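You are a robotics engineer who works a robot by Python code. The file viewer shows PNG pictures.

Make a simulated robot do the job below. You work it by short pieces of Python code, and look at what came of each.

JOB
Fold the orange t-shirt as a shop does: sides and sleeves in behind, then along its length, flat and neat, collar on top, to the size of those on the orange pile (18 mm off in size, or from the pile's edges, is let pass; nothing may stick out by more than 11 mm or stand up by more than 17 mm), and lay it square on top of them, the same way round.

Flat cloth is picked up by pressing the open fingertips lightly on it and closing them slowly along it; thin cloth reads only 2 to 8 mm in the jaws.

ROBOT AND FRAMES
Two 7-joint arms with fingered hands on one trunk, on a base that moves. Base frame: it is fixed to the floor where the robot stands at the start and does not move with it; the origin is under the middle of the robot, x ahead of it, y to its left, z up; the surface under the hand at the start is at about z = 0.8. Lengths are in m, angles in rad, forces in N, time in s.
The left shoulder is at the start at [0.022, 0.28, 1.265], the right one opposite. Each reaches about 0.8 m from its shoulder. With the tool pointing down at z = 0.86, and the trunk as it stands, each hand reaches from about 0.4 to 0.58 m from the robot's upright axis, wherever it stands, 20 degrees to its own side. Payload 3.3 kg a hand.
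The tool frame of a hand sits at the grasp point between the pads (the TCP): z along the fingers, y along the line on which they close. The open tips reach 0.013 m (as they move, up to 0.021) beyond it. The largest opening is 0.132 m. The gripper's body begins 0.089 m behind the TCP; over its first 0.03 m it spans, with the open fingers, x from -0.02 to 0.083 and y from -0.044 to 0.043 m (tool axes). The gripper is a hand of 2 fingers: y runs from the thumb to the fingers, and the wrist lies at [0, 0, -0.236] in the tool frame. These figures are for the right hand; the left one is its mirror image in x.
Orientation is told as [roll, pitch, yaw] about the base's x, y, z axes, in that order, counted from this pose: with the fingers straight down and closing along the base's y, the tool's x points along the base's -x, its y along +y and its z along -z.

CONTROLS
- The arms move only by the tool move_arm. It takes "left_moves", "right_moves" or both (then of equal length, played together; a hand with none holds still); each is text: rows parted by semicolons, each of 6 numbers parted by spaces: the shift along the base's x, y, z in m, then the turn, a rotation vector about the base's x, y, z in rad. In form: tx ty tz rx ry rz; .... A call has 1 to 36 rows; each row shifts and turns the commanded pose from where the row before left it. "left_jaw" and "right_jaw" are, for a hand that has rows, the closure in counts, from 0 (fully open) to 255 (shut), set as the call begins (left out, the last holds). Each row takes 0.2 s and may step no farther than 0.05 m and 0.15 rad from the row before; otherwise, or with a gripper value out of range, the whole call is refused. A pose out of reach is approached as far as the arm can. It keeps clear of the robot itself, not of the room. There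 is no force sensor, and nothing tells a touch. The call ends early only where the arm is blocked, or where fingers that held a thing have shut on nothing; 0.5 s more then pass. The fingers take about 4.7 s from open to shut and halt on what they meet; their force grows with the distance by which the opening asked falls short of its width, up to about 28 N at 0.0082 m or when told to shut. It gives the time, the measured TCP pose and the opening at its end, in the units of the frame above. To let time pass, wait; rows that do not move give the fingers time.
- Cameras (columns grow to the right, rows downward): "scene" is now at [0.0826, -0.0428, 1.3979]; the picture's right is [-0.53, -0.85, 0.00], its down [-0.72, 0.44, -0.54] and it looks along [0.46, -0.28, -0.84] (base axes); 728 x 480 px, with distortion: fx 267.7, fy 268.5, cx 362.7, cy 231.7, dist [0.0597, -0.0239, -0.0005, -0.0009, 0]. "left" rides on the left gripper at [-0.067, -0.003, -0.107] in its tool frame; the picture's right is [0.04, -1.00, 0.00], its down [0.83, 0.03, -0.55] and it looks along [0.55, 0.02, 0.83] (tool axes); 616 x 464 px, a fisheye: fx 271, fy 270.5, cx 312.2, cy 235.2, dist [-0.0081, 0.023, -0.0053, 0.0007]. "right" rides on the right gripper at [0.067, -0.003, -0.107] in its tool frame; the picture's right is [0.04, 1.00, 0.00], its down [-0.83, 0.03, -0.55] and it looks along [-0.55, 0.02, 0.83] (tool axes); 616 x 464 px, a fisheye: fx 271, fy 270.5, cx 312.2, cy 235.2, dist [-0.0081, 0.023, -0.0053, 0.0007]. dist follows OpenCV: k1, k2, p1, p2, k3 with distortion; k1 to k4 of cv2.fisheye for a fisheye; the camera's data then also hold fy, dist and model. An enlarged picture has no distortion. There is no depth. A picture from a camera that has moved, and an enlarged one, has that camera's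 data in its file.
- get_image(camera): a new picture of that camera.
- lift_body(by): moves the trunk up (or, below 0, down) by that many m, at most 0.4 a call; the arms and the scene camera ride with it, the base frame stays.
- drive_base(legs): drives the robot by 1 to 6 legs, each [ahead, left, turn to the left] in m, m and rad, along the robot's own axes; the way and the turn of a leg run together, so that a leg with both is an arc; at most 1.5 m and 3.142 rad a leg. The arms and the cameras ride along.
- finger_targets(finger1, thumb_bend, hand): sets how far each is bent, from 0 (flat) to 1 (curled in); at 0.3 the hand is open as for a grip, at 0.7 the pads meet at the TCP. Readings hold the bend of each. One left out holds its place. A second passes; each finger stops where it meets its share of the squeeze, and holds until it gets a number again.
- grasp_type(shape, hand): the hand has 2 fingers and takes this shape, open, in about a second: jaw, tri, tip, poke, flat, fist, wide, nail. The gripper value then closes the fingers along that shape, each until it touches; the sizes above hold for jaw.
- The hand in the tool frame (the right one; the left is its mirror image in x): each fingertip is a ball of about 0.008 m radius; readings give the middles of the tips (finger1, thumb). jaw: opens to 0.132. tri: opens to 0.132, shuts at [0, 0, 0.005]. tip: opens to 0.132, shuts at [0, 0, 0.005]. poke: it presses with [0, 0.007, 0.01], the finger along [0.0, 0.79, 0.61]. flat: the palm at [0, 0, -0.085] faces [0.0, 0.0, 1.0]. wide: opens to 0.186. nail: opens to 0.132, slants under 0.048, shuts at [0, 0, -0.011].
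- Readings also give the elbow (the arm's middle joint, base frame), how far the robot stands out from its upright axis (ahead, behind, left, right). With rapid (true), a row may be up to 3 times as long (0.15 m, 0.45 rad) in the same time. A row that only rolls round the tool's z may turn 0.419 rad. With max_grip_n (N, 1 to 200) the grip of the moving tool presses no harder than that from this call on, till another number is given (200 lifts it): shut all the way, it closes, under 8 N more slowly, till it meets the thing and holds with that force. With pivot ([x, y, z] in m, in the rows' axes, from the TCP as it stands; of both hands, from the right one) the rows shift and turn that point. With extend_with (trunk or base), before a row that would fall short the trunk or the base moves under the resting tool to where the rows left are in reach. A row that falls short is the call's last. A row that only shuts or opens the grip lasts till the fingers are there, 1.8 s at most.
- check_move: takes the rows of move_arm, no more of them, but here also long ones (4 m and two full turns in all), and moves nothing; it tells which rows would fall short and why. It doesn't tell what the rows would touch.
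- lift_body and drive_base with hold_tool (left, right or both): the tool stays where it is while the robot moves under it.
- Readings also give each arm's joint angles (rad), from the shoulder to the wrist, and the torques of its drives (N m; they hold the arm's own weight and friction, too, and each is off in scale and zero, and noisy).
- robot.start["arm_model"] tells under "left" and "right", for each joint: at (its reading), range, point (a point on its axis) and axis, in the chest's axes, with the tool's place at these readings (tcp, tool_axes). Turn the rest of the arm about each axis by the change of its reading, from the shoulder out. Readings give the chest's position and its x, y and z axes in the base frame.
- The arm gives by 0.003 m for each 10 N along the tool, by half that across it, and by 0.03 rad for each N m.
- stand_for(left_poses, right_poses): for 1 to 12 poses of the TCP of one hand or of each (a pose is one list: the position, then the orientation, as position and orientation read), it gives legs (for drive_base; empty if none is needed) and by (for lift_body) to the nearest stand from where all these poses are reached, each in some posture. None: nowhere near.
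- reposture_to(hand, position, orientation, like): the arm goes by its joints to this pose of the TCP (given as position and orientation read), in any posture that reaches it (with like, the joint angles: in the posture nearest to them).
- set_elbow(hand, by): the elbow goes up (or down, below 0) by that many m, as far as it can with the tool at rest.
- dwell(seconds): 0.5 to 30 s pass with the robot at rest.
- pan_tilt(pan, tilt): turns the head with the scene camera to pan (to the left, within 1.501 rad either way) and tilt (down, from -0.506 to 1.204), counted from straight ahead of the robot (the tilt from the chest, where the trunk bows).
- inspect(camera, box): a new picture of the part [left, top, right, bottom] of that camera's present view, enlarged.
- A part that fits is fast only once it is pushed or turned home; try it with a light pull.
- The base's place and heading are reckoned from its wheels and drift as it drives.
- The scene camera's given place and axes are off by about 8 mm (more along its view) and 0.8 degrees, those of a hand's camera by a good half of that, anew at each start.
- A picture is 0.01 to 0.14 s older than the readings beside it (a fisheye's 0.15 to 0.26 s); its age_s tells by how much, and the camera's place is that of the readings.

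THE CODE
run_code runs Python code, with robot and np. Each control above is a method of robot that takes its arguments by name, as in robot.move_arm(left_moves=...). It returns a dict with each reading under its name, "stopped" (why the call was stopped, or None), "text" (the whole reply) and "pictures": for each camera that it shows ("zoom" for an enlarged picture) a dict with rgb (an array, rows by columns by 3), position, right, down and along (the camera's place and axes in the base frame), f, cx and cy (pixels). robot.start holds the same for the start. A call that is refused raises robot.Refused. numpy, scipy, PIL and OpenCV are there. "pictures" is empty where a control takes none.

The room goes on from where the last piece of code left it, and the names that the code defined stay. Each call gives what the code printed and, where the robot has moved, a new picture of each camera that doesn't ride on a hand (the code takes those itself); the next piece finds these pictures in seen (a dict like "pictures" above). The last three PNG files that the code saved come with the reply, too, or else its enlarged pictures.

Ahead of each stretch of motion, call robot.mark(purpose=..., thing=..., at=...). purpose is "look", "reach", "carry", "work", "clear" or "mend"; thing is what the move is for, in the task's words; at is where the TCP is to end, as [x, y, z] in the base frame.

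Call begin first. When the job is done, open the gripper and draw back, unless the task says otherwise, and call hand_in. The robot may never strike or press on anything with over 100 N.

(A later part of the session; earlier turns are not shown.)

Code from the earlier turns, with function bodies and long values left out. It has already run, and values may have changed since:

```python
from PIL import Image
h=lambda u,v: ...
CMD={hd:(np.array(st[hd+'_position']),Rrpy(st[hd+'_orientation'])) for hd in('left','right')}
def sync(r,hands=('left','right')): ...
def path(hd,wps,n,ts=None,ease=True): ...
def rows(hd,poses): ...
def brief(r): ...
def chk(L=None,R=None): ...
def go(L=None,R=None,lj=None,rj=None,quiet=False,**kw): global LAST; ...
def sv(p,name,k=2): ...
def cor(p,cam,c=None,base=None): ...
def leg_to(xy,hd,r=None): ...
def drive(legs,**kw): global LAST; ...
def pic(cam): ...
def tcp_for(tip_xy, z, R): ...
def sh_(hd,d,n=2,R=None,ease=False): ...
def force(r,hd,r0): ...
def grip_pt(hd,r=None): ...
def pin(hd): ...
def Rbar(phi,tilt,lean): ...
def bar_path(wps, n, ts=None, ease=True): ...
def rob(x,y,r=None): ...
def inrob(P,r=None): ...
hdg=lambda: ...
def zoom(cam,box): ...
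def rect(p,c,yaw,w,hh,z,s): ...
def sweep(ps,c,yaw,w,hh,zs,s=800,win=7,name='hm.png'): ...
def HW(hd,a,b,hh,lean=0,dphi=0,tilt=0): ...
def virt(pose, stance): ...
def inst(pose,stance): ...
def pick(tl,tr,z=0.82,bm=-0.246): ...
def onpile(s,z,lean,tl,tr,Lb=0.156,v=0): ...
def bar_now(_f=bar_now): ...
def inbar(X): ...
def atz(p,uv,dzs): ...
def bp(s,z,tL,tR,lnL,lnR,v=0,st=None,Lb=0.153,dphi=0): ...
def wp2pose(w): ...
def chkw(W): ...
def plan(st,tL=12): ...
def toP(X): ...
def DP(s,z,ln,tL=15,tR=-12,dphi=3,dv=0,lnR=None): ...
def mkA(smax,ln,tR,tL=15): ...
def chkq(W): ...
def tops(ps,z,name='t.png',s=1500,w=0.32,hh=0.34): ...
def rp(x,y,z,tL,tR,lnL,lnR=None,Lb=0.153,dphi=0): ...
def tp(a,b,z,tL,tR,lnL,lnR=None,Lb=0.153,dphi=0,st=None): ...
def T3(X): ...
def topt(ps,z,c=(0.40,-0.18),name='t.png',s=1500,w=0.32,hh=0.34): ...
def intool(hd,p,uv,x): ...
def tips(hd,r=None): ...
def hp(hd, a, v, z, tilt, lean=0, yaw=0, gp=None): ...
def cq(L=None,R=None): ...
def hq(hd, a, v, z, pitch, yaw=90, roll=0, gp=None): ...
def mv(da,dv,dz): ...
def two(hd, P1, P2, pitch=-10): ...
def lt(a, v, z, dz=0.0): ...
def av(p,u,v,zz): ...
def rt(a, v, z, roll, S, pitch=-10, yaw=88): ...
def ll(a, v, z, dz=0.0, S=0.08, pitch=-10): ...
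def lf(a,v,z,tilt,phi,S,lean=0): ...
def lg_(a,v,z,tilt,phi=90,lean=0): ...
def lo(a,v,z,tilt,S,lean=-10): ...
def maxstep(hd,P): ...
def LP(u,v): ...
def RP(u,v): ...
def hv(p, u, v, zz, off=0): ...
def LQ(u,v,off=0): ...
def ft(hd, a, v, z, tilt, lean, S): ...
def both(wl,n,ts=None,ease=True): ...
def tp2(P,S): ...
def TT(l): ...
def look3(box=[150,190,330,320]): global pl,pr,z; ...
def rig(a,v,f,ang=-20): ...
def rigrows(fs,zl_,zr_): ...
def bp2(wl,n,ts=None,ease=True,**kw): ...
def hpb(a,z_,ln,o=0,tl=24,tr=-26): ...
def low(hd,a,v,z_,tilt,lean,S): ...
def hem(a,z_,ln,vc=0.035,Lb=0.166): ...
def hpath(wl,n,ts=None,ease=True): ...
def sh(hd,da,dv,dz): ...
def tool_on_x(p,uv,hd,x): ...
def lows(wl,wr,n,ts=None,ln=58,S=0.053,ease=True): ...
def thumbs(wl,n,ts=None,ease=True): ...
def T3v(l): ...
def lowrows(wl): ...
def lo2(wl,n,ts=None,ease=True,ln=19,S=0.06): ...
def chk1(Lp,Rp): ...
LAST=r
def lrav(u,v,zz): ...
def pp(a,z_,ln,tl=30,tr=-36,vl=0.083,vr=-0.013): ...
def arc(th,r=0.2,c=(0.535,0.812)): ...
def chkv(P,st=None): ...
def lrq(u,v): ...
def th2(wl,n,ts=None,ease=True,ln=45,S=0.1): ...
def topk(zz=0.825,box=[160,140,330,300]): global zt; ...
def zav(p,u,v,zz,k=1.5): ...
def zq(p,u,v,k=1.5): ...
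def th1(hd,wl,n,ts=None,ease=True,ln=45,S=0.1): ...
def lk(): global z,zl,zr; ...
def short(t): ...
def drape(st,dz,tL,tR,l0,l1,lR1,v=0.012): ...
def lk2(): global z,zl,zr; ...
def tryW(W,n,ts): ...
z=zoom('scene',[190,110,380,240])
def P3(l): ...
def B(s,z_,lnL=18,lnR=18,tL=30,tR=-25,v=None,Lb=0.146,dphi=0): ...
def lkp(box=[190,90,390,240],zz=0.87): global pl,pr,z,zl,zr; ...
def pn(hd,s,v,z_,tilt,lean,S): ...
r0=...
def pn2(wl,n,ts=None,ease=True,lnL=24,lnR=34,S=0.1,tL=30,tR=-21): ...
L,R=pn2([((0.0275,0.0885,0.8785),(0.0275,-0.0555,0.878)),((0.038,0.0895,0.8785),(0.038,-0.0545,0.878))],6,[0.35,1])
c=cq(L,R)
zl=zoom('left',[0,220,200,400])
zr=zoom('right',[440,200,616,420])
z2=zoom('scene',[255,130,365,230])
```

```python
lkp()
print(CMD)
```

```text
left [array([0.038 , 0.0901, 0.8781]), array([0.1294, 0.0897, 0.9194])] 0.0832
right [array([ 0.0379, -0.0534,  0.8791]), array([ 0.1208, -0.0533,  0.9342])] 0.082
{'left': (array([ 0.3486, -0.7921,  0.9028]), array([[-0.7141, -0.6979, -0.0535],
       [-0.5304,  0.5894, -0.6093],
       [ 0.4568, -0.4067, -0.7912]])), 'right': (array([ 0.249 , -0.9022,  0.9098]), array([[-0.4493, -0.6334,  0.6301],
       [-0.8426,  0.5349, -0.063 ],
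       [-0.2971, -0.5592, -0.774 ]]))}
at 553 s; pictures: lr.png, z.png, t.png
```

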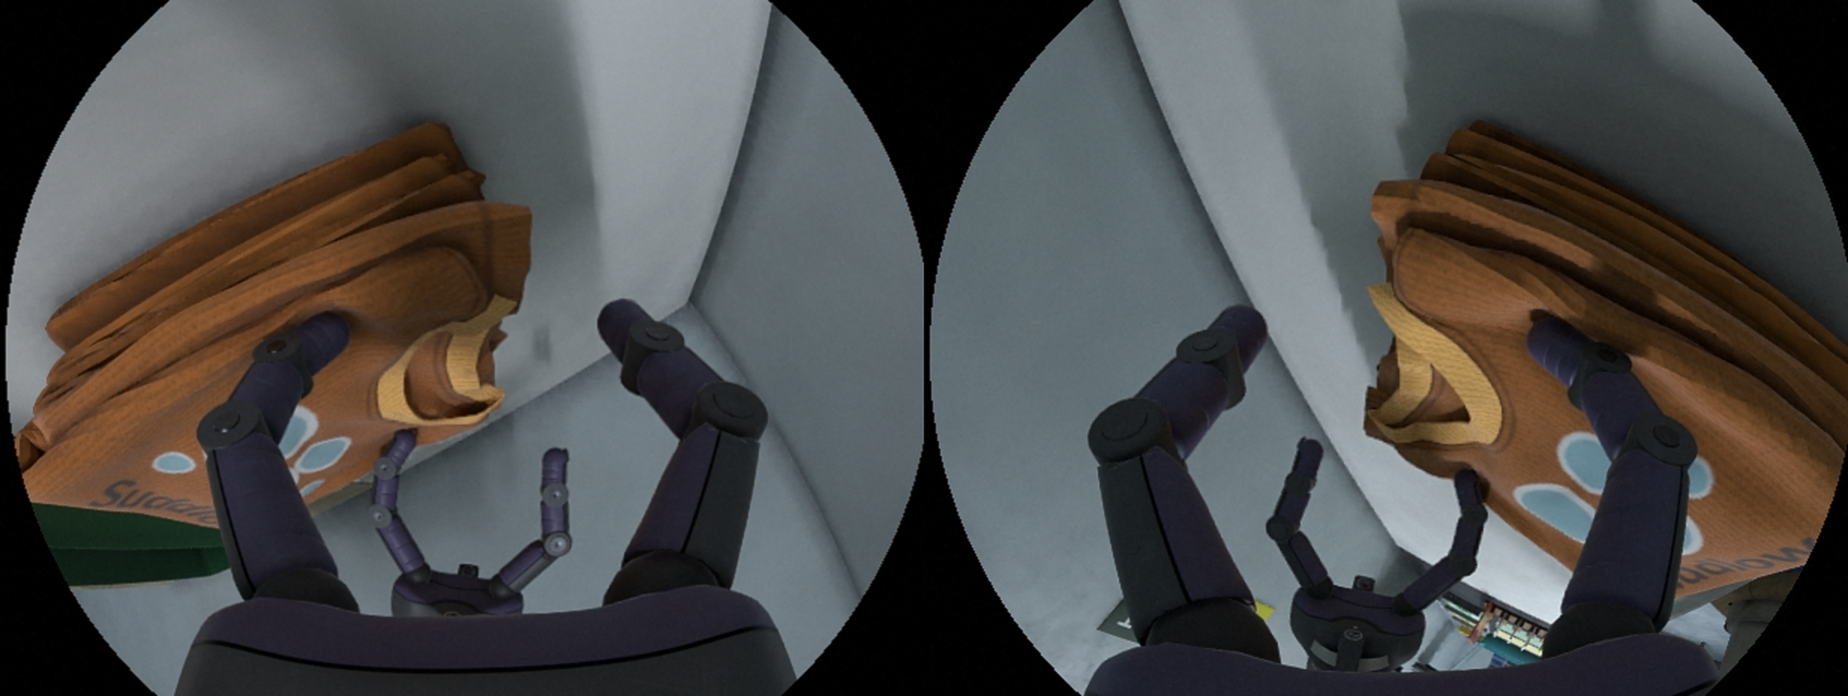

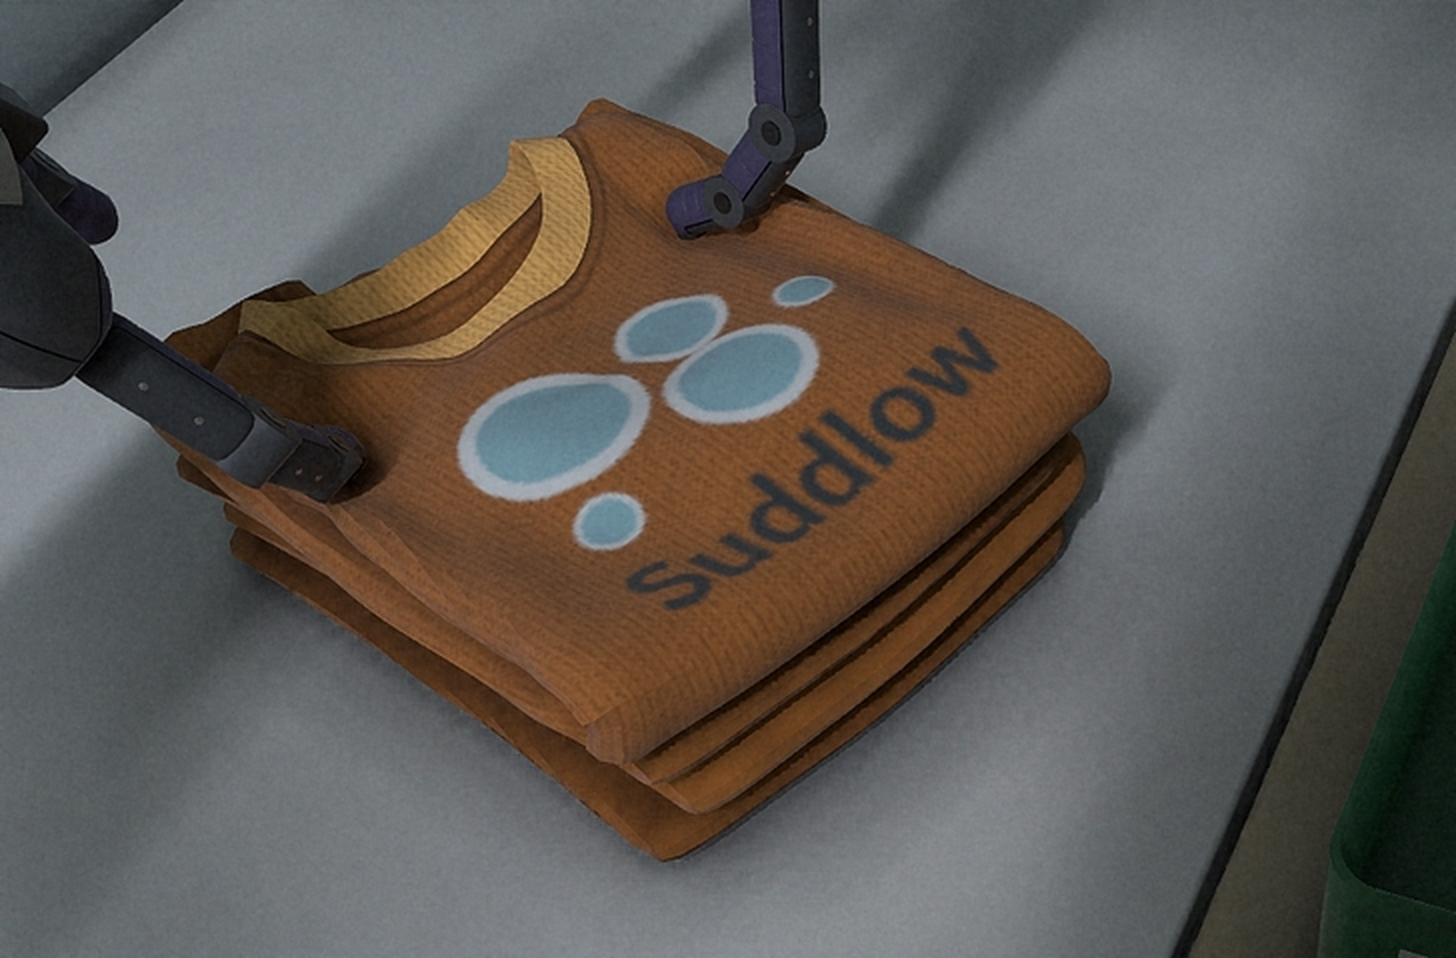

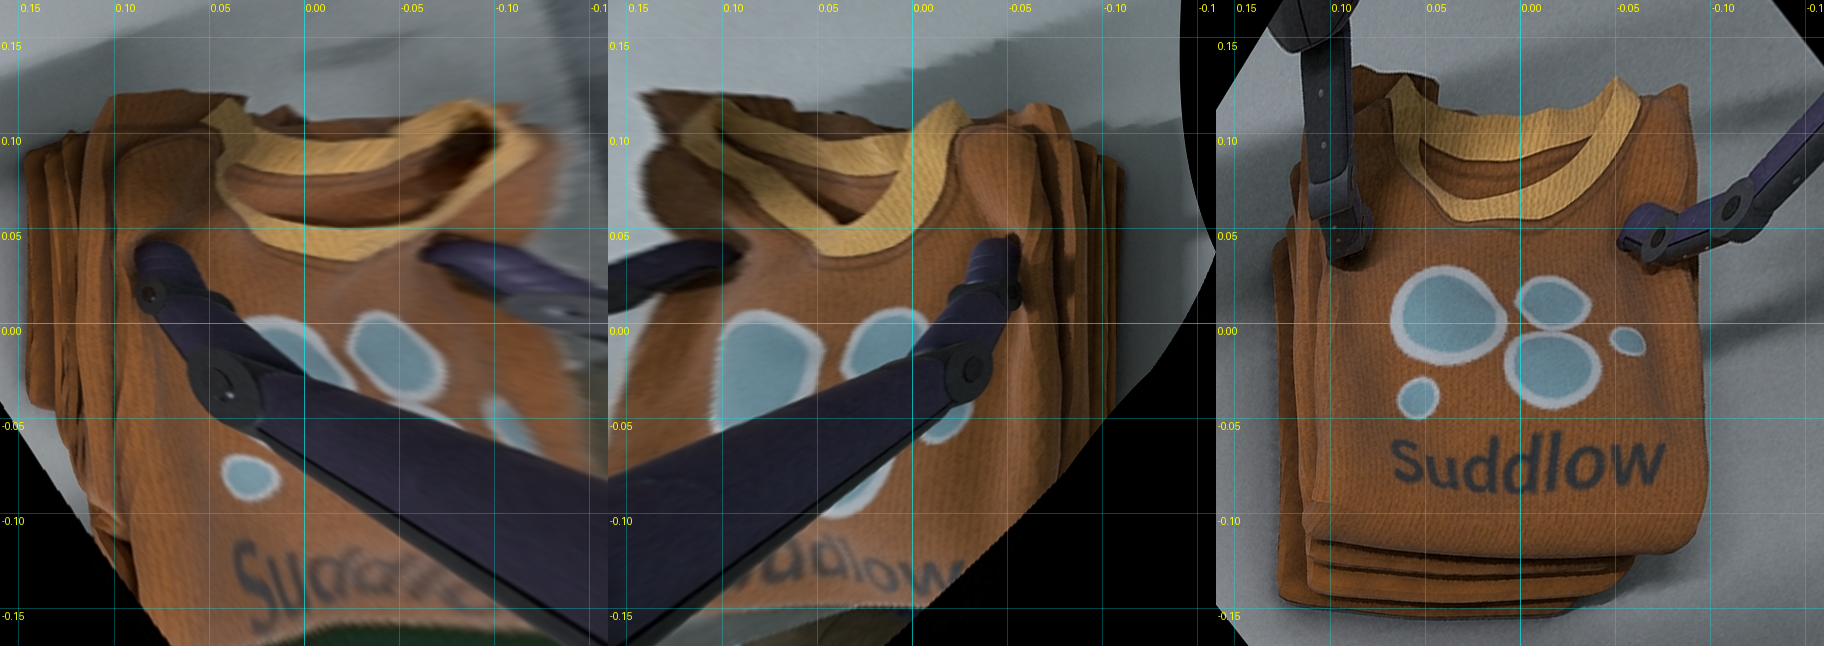

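```python
robot.mark(purpose='work',thing='orange t-shirt',at=[float(x) for x in pn('left',0.044,0.0895,0.8785,30,24,0.1)[0]])
L,R=pn2([((0.044,0.0895,0.8785),(0.042,-0.0545,0.878))],3)
print(cq(L,R))
go(L,R)
lkp()
```

```text
every row is in reach
t 554.2 stopped None base [0.0582, -0.2535, -1.051] chest [0.0624, -0.2683, 1.1171]
  left [0.3543, -0.7964, 0.9031] T [ 0.6392 -0.5926] err [ 0.0012 -0.0004  0.0003] 0.004 gap 0.0832 
     q [1.845, -0.049, -1.946, 0.955, -0.773, 0.091, -0.178] tau [16.38, 1.13, 5.25, -1.95, 0.59, -0.48, 0.01] 
     tips [[-0.0001, 0.0492, 0.0051], [0.0003, -0.0502, 0.005]] [0.45, 0.45]
  right [0.2521, -0.9038, 0.9097] T [ 0.5875 -0.7316] err [ 0.      0.0009 -0.0001] 0.004 gap 0.084 
     q [1.815, 0.199, -2.183, 0.654, -0.515, 0.733, -1.051] tau [16.85, -1.08, 2.83, -2.26, 0.76, -0.31, -0.06] 
     tips [[-0.0003, 0.05, 0.0049], [-0.0001, -0.0501, 0.0049]] [0.45, 0.44]
left [array([0.0459, 0.09  , 0.879 ]), array([0.1366, 0.0897, 0.9197])] 0.0832
right [array([ 0.0413, -0.0535,  0.878 ]), array([ 0.1243, -0.0537,  0.934 ])] 0.084
at 554 s; pictures: scene, lr.png, z.png, t.png
```

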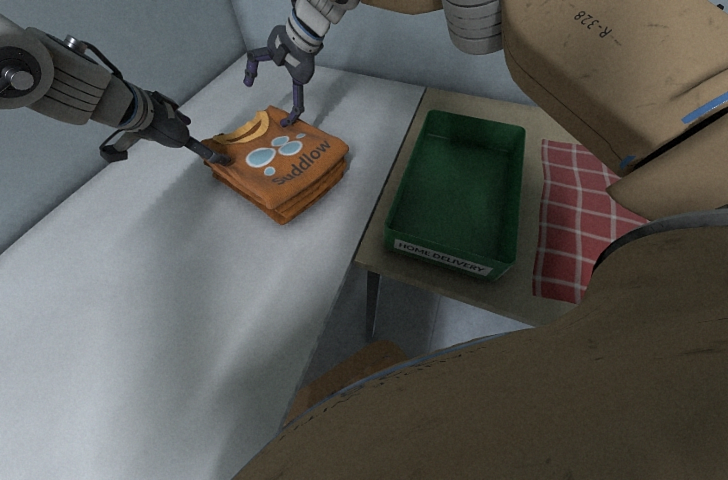

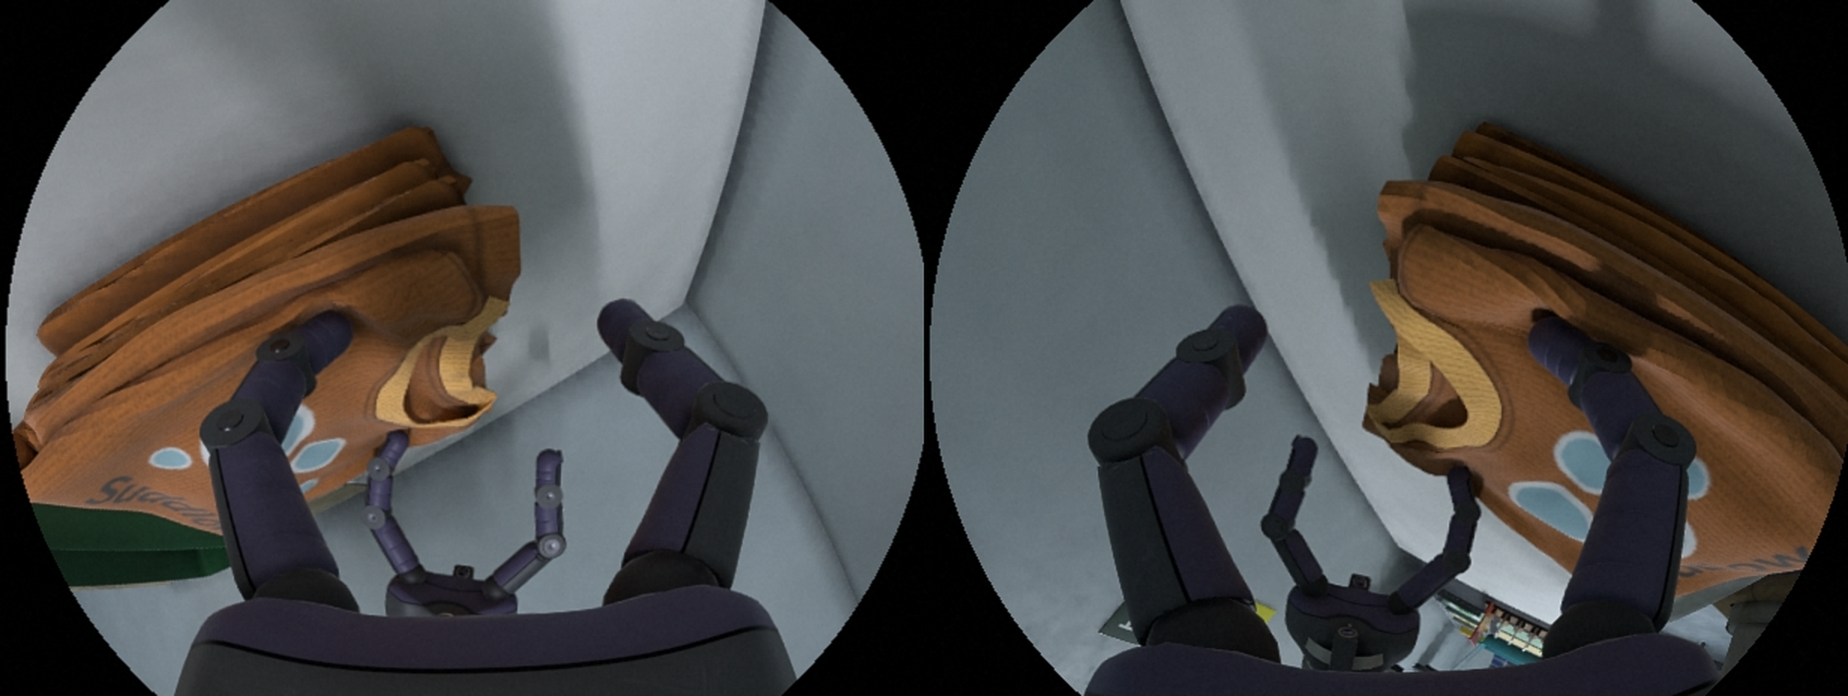

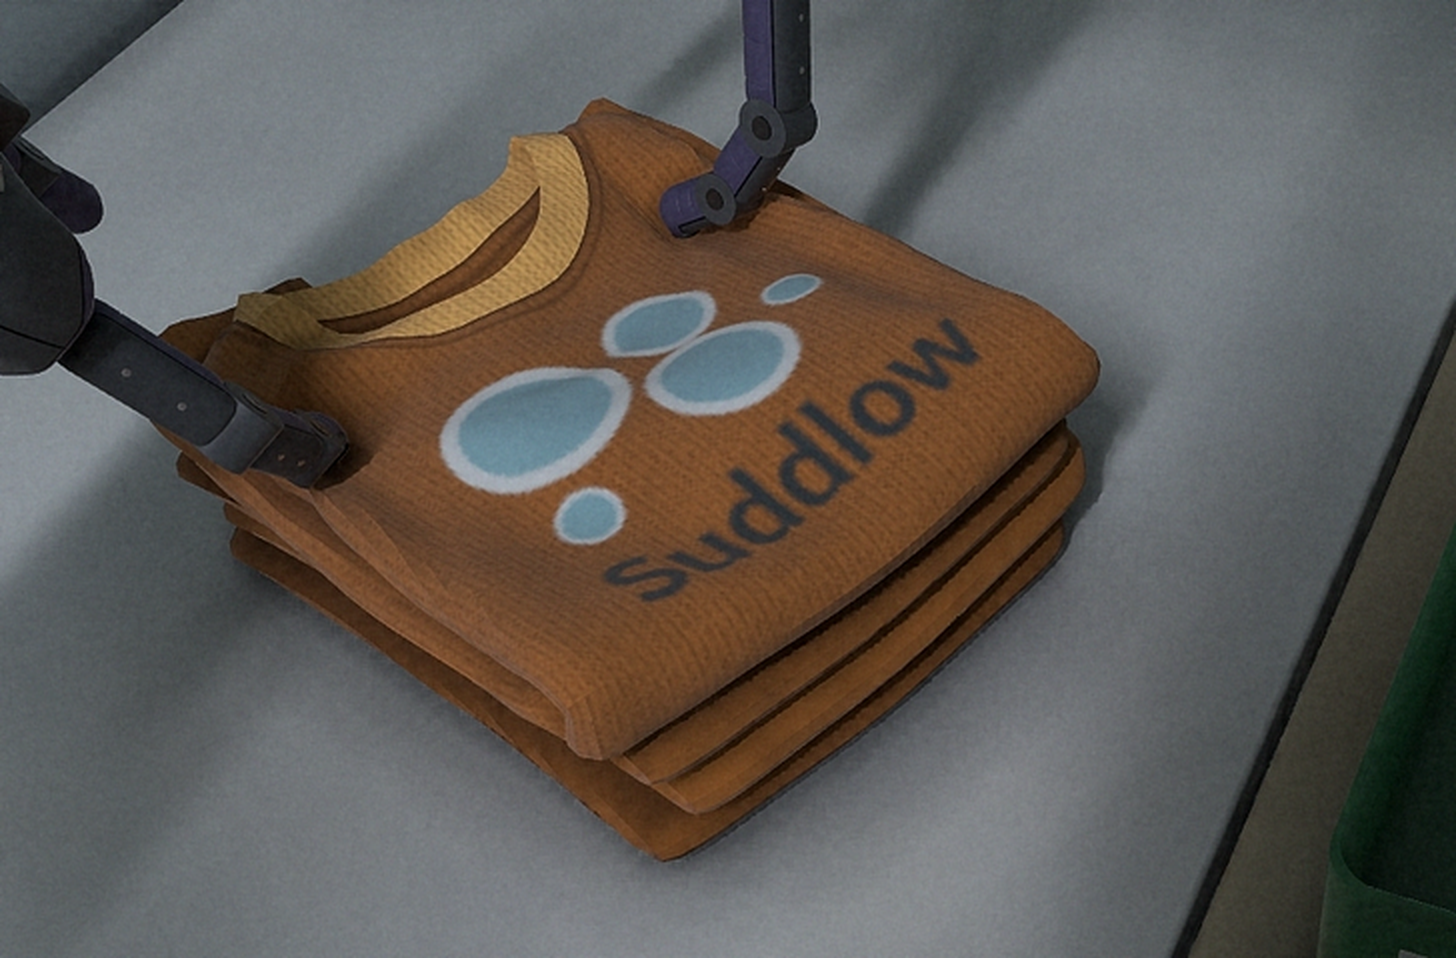

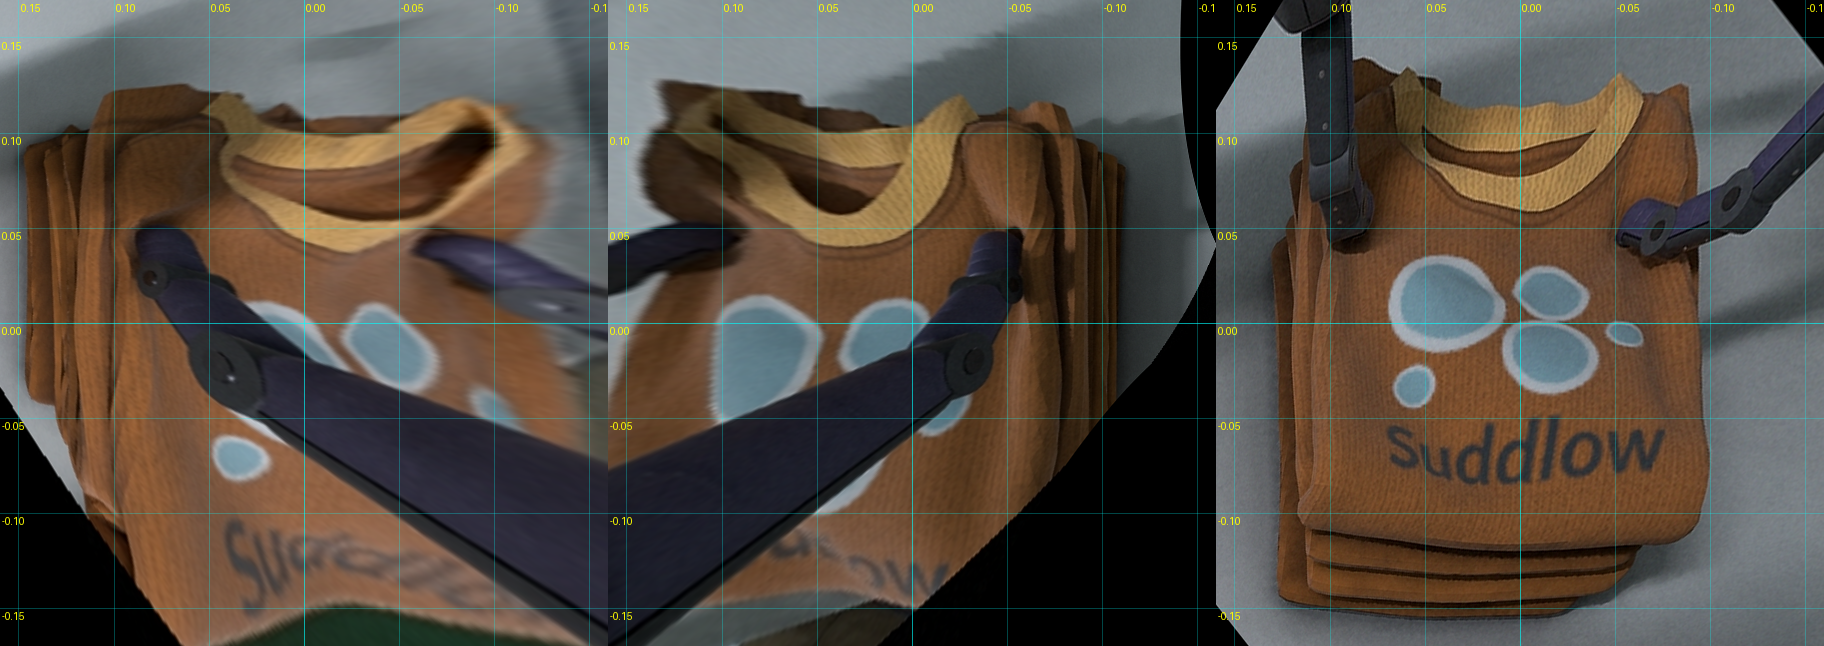

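```python
robot.mark(purpose='clear',thing='orange t-shirt',at=[float(x) for x in pn('left',-0.07,0.0895,0.935,30,24,0.1)[0]])
L,R=pn2([((0.044,0.0895,0.893),(0.042,-0.0545,0.893)),((0.03,0.0895,0.92),(0.03,-0.0545,0.92)),((-0.07,0.0895,0.935),(-0.07,-0.0545,0.935))],12,[0.35,0.6,1.0])
print(cq(L,R))
for w in L: print(np.round(toP(w[0]+w[1]@np.array([0,0.05,0.005])),4))
```

```text
every row is in reach
[0.044  0.0895 0.8791]
[0.044  0.0895 0.8811]
[0.044  0.0895 0.8848]
[0.044  0.0895 0.89  ]
[0.0433 0.0895 0.8971]
[0.0381 0.0895 0.9099]
[0.0299 0.0895 0.9201]
[0.0164 0.0895 0.9256]
[-0.0039  0.0895  0.9301]
[-0.0273  0.0895  0.9331]
[-0.0504  0.0895  0.9346]
[-0.07    0.0895  0.935 ]
at 554 s; pictures: scene
```

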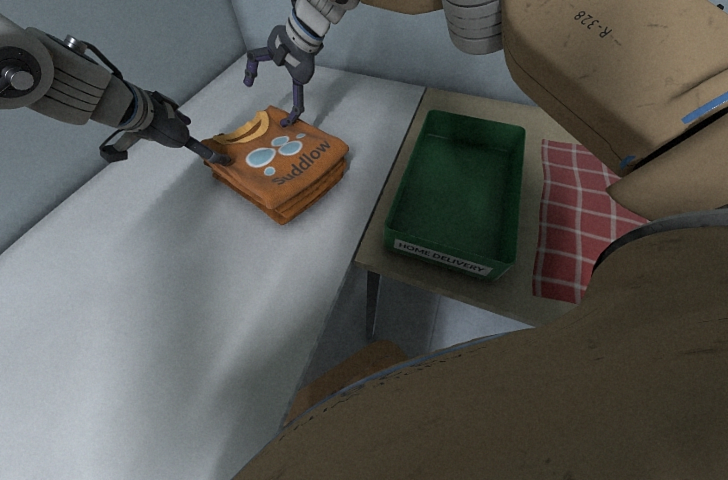

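```python
go(L,R)
lkp()
```

```text
t 557.7 stopped None base [0.0582, -0.2534, -1.051] chest [0.0618, -0.2684, 1.117]
  left [0.267, -0.722, 0.9591] T [ 0.5297 -0.5586] err [ 0.001   0.0005 -0.0002] 0.004 gap 0.0824 
     q [2.03, 0.003, -1.78, 1.487, -0.99, -0.108, 0.211] tau [14.33, 1.79, 6.39, -2.03, 0.59, -0.26, 0.01] 
     tips [[-0.0001, 0.0492, 0.0051], [0.0003, -0.0502, 0.005]] [0.45, 0.45]
  right [0.1671, -0.8319, 0.9674] T [ 0.4811 -0.699 ] err [0.0006 0.0006 0.0006] 0.004 gap 0.0832 
     q [2.094, 0.668, -2.033, 1.51, -0.696, 0.389, -0.974] tau [13.87, -3.21, 5.56, -1.72, 0.85, -0.07, -0.01] 
     tips [[-0.0003, 0.05, 0.0049], [-0.0001, -0.0501, 0.0049]] [0.45, 0.45]
left [array([-0.0688,  0.0905,  0.935 ]), array([0.0219, 0.0902, 0.9757])] 0.0824
right [array([-0.07  , -0.0534,  0.9357]), array([ 0.013 , -0.0536,  0.9917])] 0.0832
at 558 s; pictures: scene, lr.png, z.png, t.png
```

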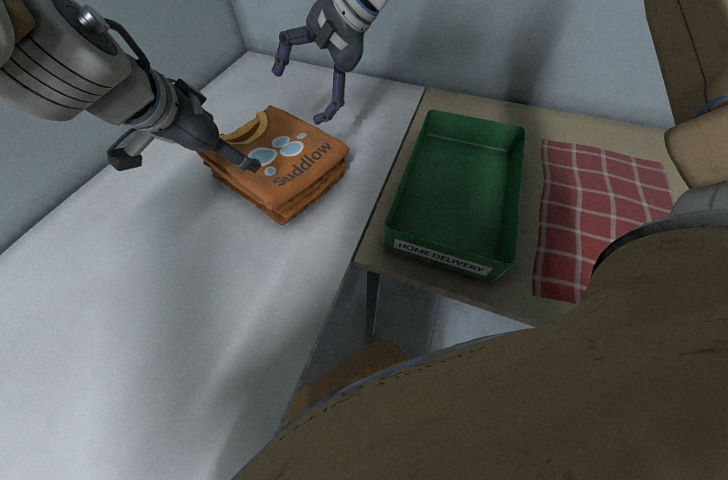

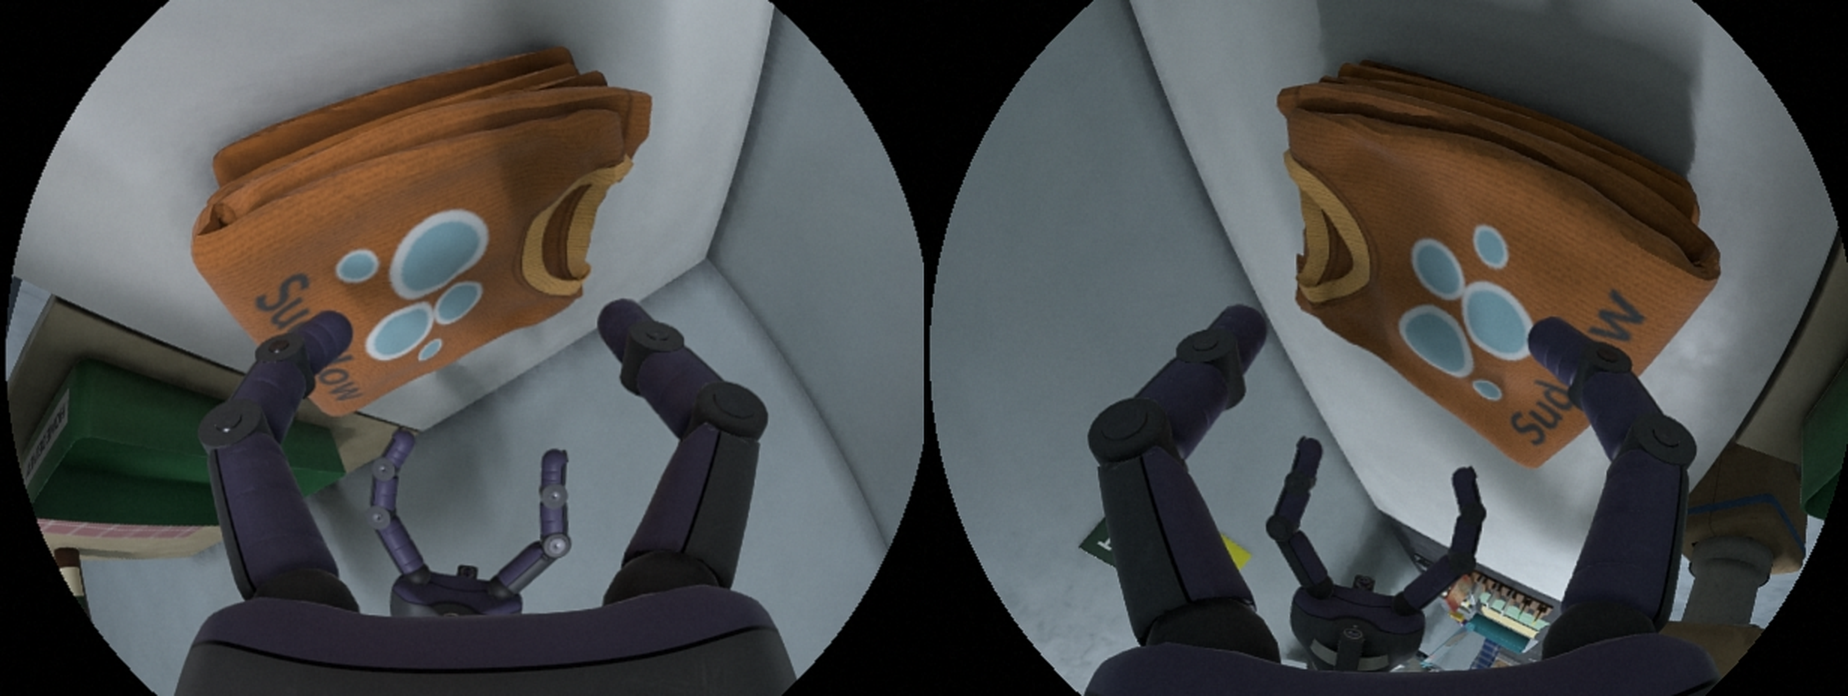

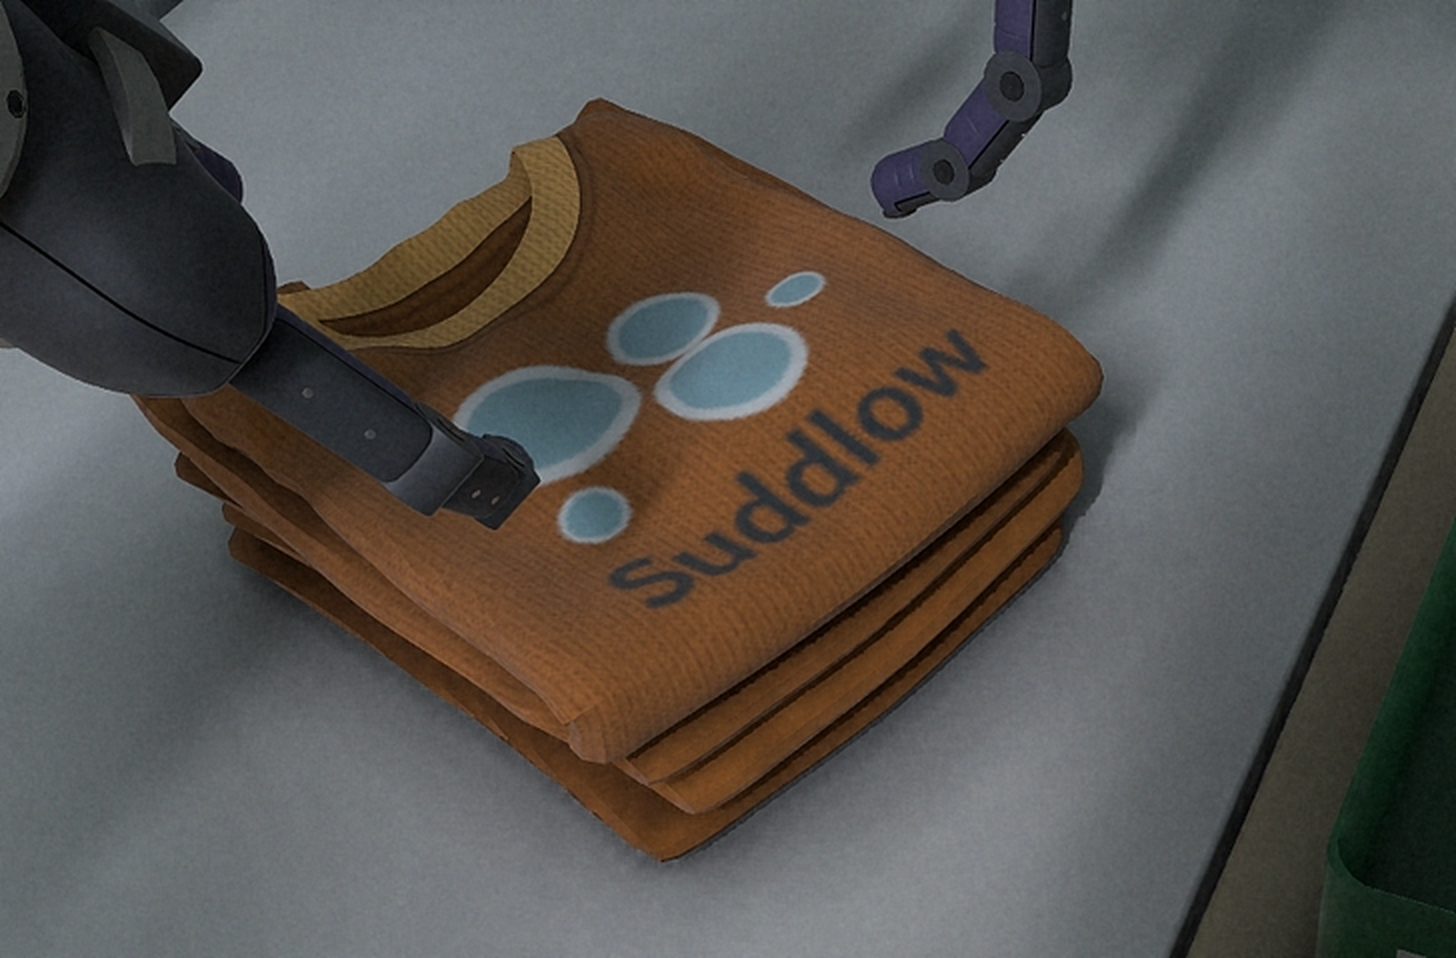

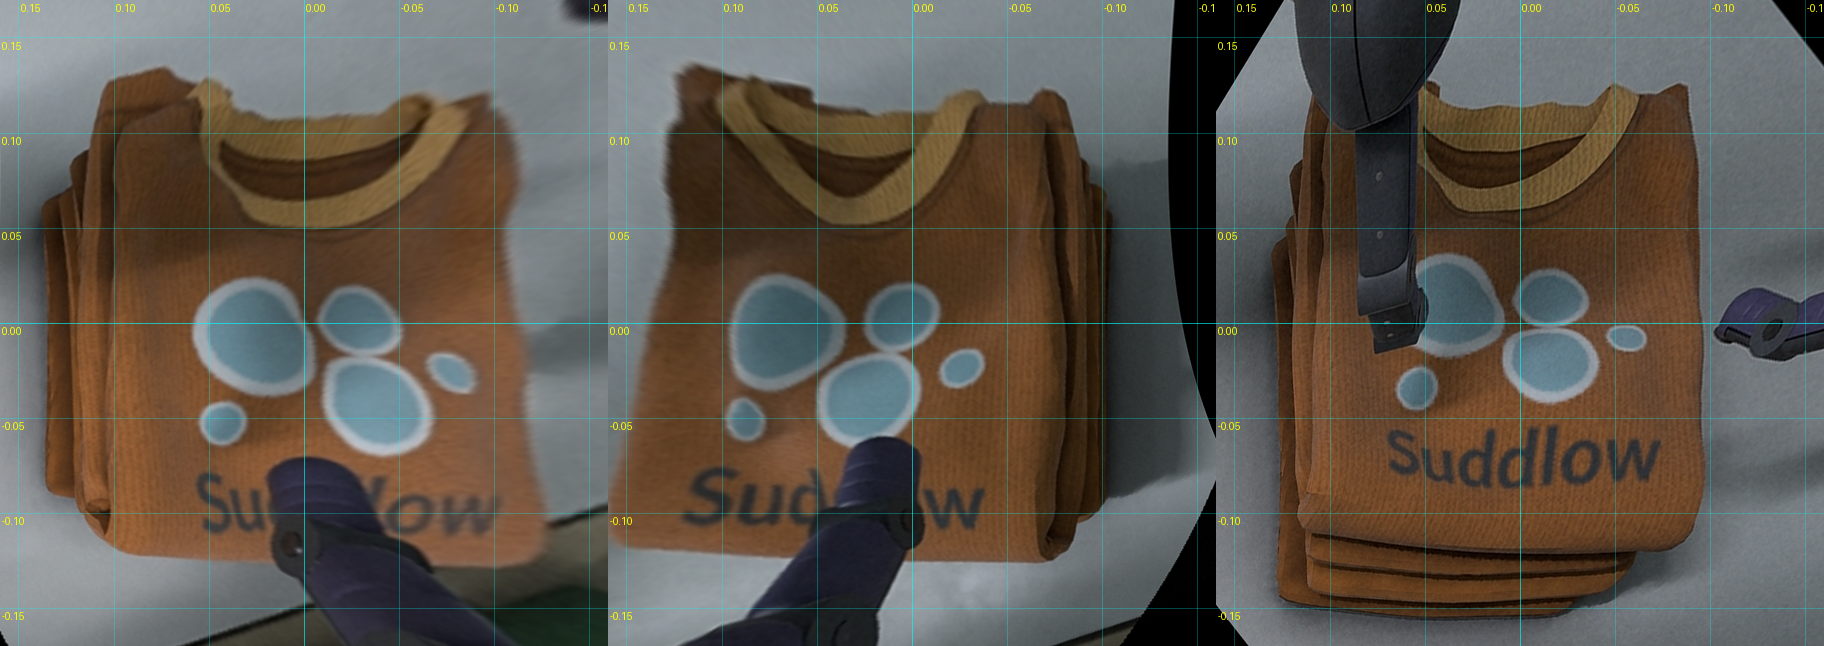

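```python
zl=zoom('left',[110,20,450,290]); zr=zoom('right',[215,20,555,320])
sv(zl,'zl.png',2); sv(zr,'zr.png',2)
print(zl['rgb'].shape,zr['rgb'].shape)
```

```text
(616, 616, 3) (616, 616, 3)
at 558 s; pictures: zl.png, zr.png
```

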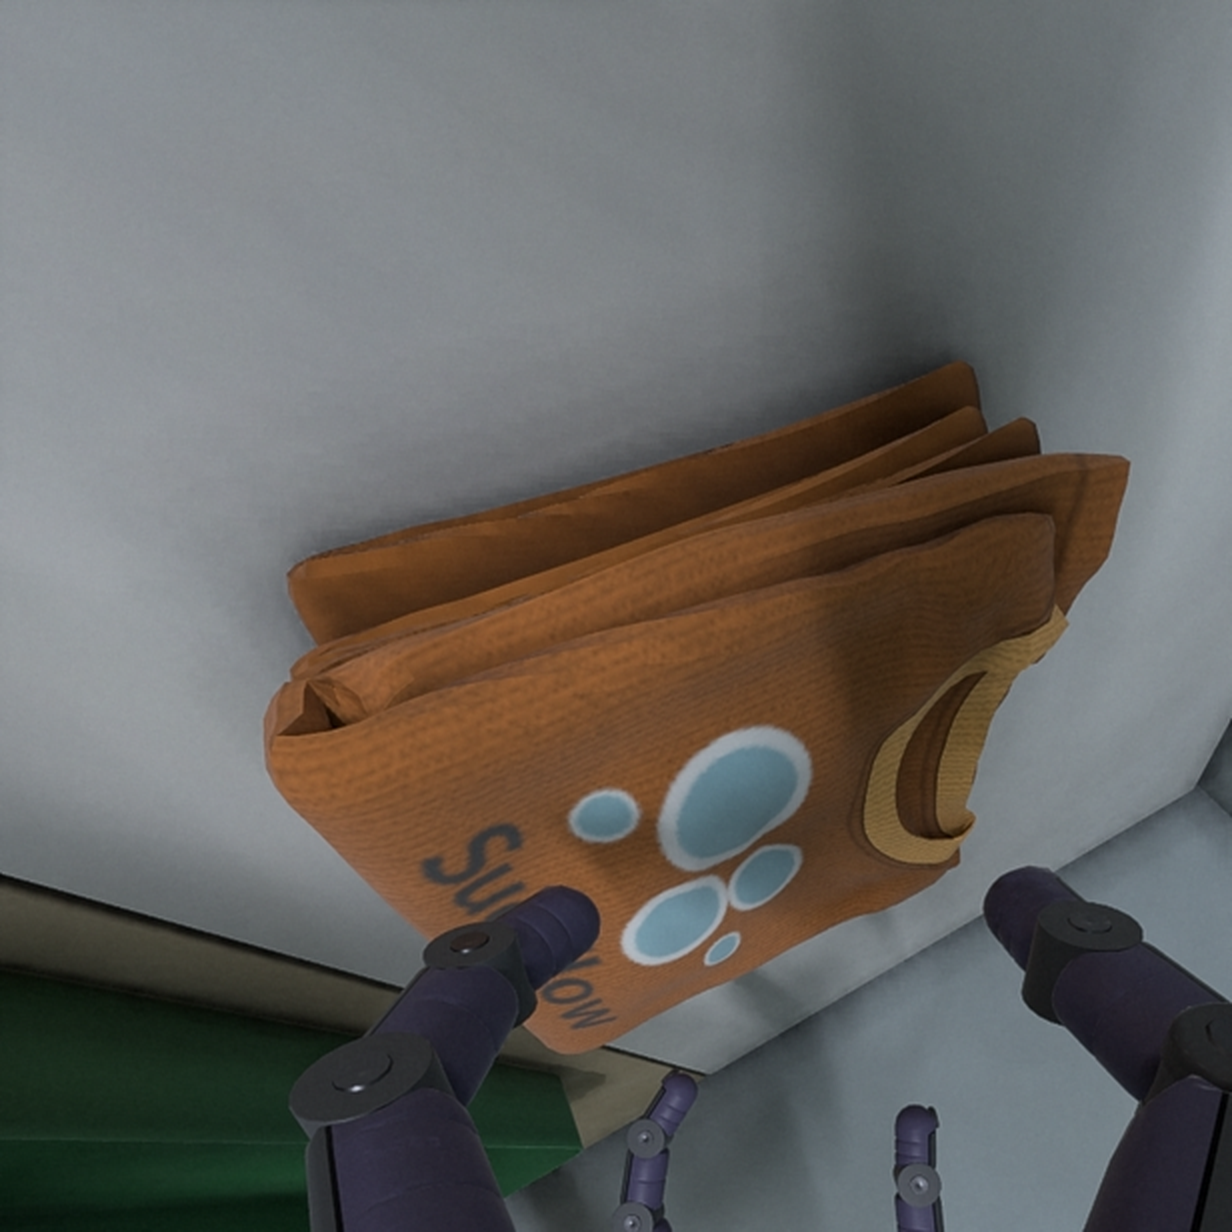

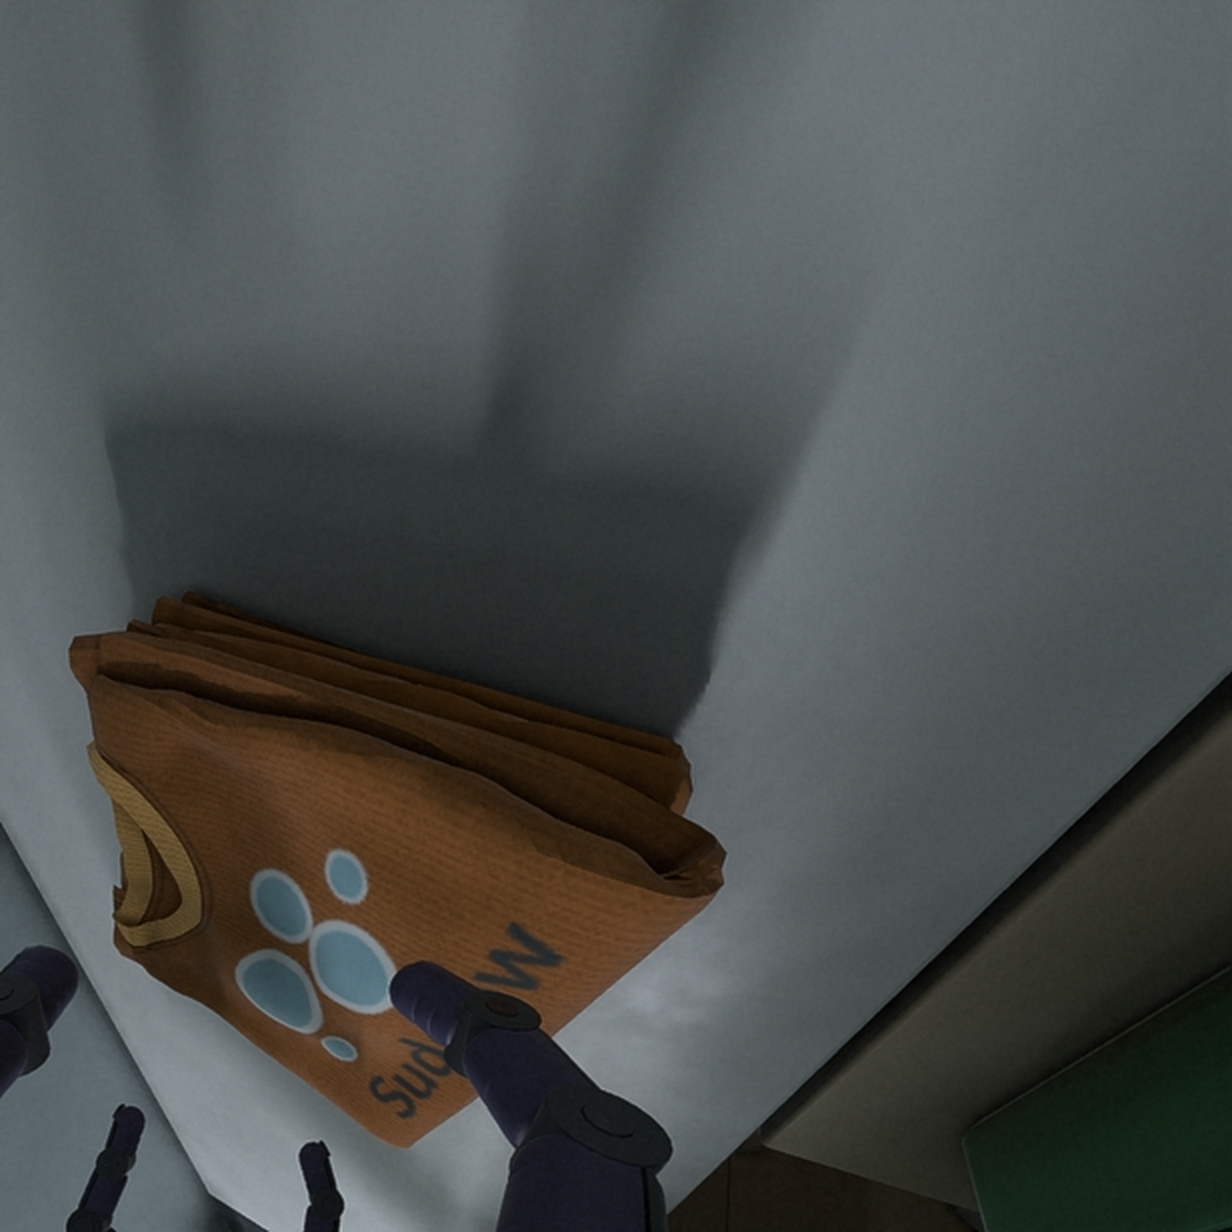

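```python
H=lambda u,v:((u+0.5)/2-0.5,(v+0.5)/2-0.5)
pts={'dot L':[(zl,H(604,815)),(zr,H(339,1048)),(z,H(594,514))],
'dot R':[(zl,H(722,948)),(zr,H(346,876)),(z,H(795,289))],
'mid bubble':[(zl,H(765,876)),(zr,H(281,906)),(z,H(663,328))],
'low bubble':[(zl,H(674,921)),(zr,H(353,966)),(z,H(731,371))],
'S bottom-left':[(zl,H(428,861)),(zr,H(408,1113)),(z,H(648,603))],
'w top right':[(zl,H(611,1020)),(zr,H(514,927)),(z,H(957,332))],
'collar front':[(zl,H(864,810)),(zr,H(203,905))],
'collar tip R':[(zl,H(972,818)),(zr,H(90,750)),(z,H(516,147))],
'collar tip L':[(zl,H(1068,623)),(zr,H(115,914))],
'hem R':[(zr,H(75,637)),(z,H(603,99))],
'hem L':[(zl,H(1129,459)),(z,H(120,372))],
'fold L corner top':[(zl,H(276,737)),(z,H(572,723))],
'fold L nose':[(zl,H(266,715)),(z,H(580,755))],
'fold R nose':[(zr,H(724,855)),(z,H(1101,372))],
'pile top L corner':[(zl,H(292,668)),(z,H(655,780))],
'pile bottom L corner':[(zl,H(288,576)),(z,H(665,859))],
}
for k,l in pts.items(): print(k,P3(l))
```

```text
dot L [-0.0523  0.0626  0.8875  0.0006]
dot R [-0.0287 -0.041   0.889   0.0006]
mid bubble [-0.0028 -0.0075  0.8832  0.0007]
low bubble [-0.0436 -0.0012  0.8908  0.0015]
S bottom-left [-0.0973  0.0775  0.8935  0.0028]
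w top right [-0.0861 -0.0532  0.894   0.0003]
collar front [0.0393 0.0128 0.8858 0.0006]
collar tip R [ 0.1096 -0.0406  0.8794  0.0016]
collar tip L [0.1136 0.0646 0.882  0.0009]
hem R [ 0.1125 -0.0822  0.8754  0.0017]
hem L [0.1172 0.1093 0.8792 0.0011]
fold L corner top [-0.1049  0.1166  0.8876  0.0002]
fold L nose [-0.1067  0.1179  0.8791  0.0018]
fold R nose [-0.1175 -0.0829  0.8753  0.0005]
pile top L corner [-0.1063  0.1035  0.8481  0.0011]
pile bottom L corner [-0.1027  0.1075  0.8127  0.0008]
at 558 s; pictures: none, as the robot has not moved
```

```python
robot.mark(purpose='work',thing='orange t-shirt',at=[float(x) for x in pn('left',-0.094,0.075,0.883,30,24,0.1)[0]])
L,R=pn2([((-0.092,0.075,0.91),(-0.098,-0.042,0.91)),((-0.092,0.075,0.882),(-0.098,-0.042,0.882))],10,[0.45,1.0])
print(cq(L,R))
go(L,R)
lkp()
```

```text
every row is in reach
t 560.1 stopped None base [0.0582, -0.2535, -1.051] chest [0.0615, -0.2682, 1.1169]
  left [0.2405, -0.719, 0.9059] T [ 0.5041 -0.5663] err [ 0.0006  0.0003 -0.0004] 0.004 gap 0.0824 
     q [1.939, -0.072, -1.845, 1.501, -0.93, -0.223, 0.264] tau [13.88, 0.89, 6.65, -2.16, 0.49, -0.23, 0.01] 
     tips [[-0.0001, 0.0492, 0.0051], [0.0003, -0.0502, 0.005]] [0.45, 0.45]
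  right [0.1532, -0.8042, 0.9144] T [ 0.4574 -0.679 ] err [0.     0.0007 0.0006] 0.004 gap 0.0832 
     q [2.004, 0.759, -2.035, 1.7, -0.637, 0.215, -0.969] tau [13.28, -2.41, 5.27, -1.51, 0.76, -0.04, -0.01] 
     tips [[0.0005, 0.049, 0.0048], [-0.0001, -0.0501, 0.0049]] [0.45, 0.45]
left [array([-0.091 ,  0.0757,  0.8818]), array([-0.0003,  0.0754,  0.9225])] 0.0824
right [array([-0.0976, -0.042 ,  0.8831]), array([-0.0155, -0.0414,  0.9387])] 0.0832
at 560 s; pictures: scene, lr.png, z.png, t.png
```

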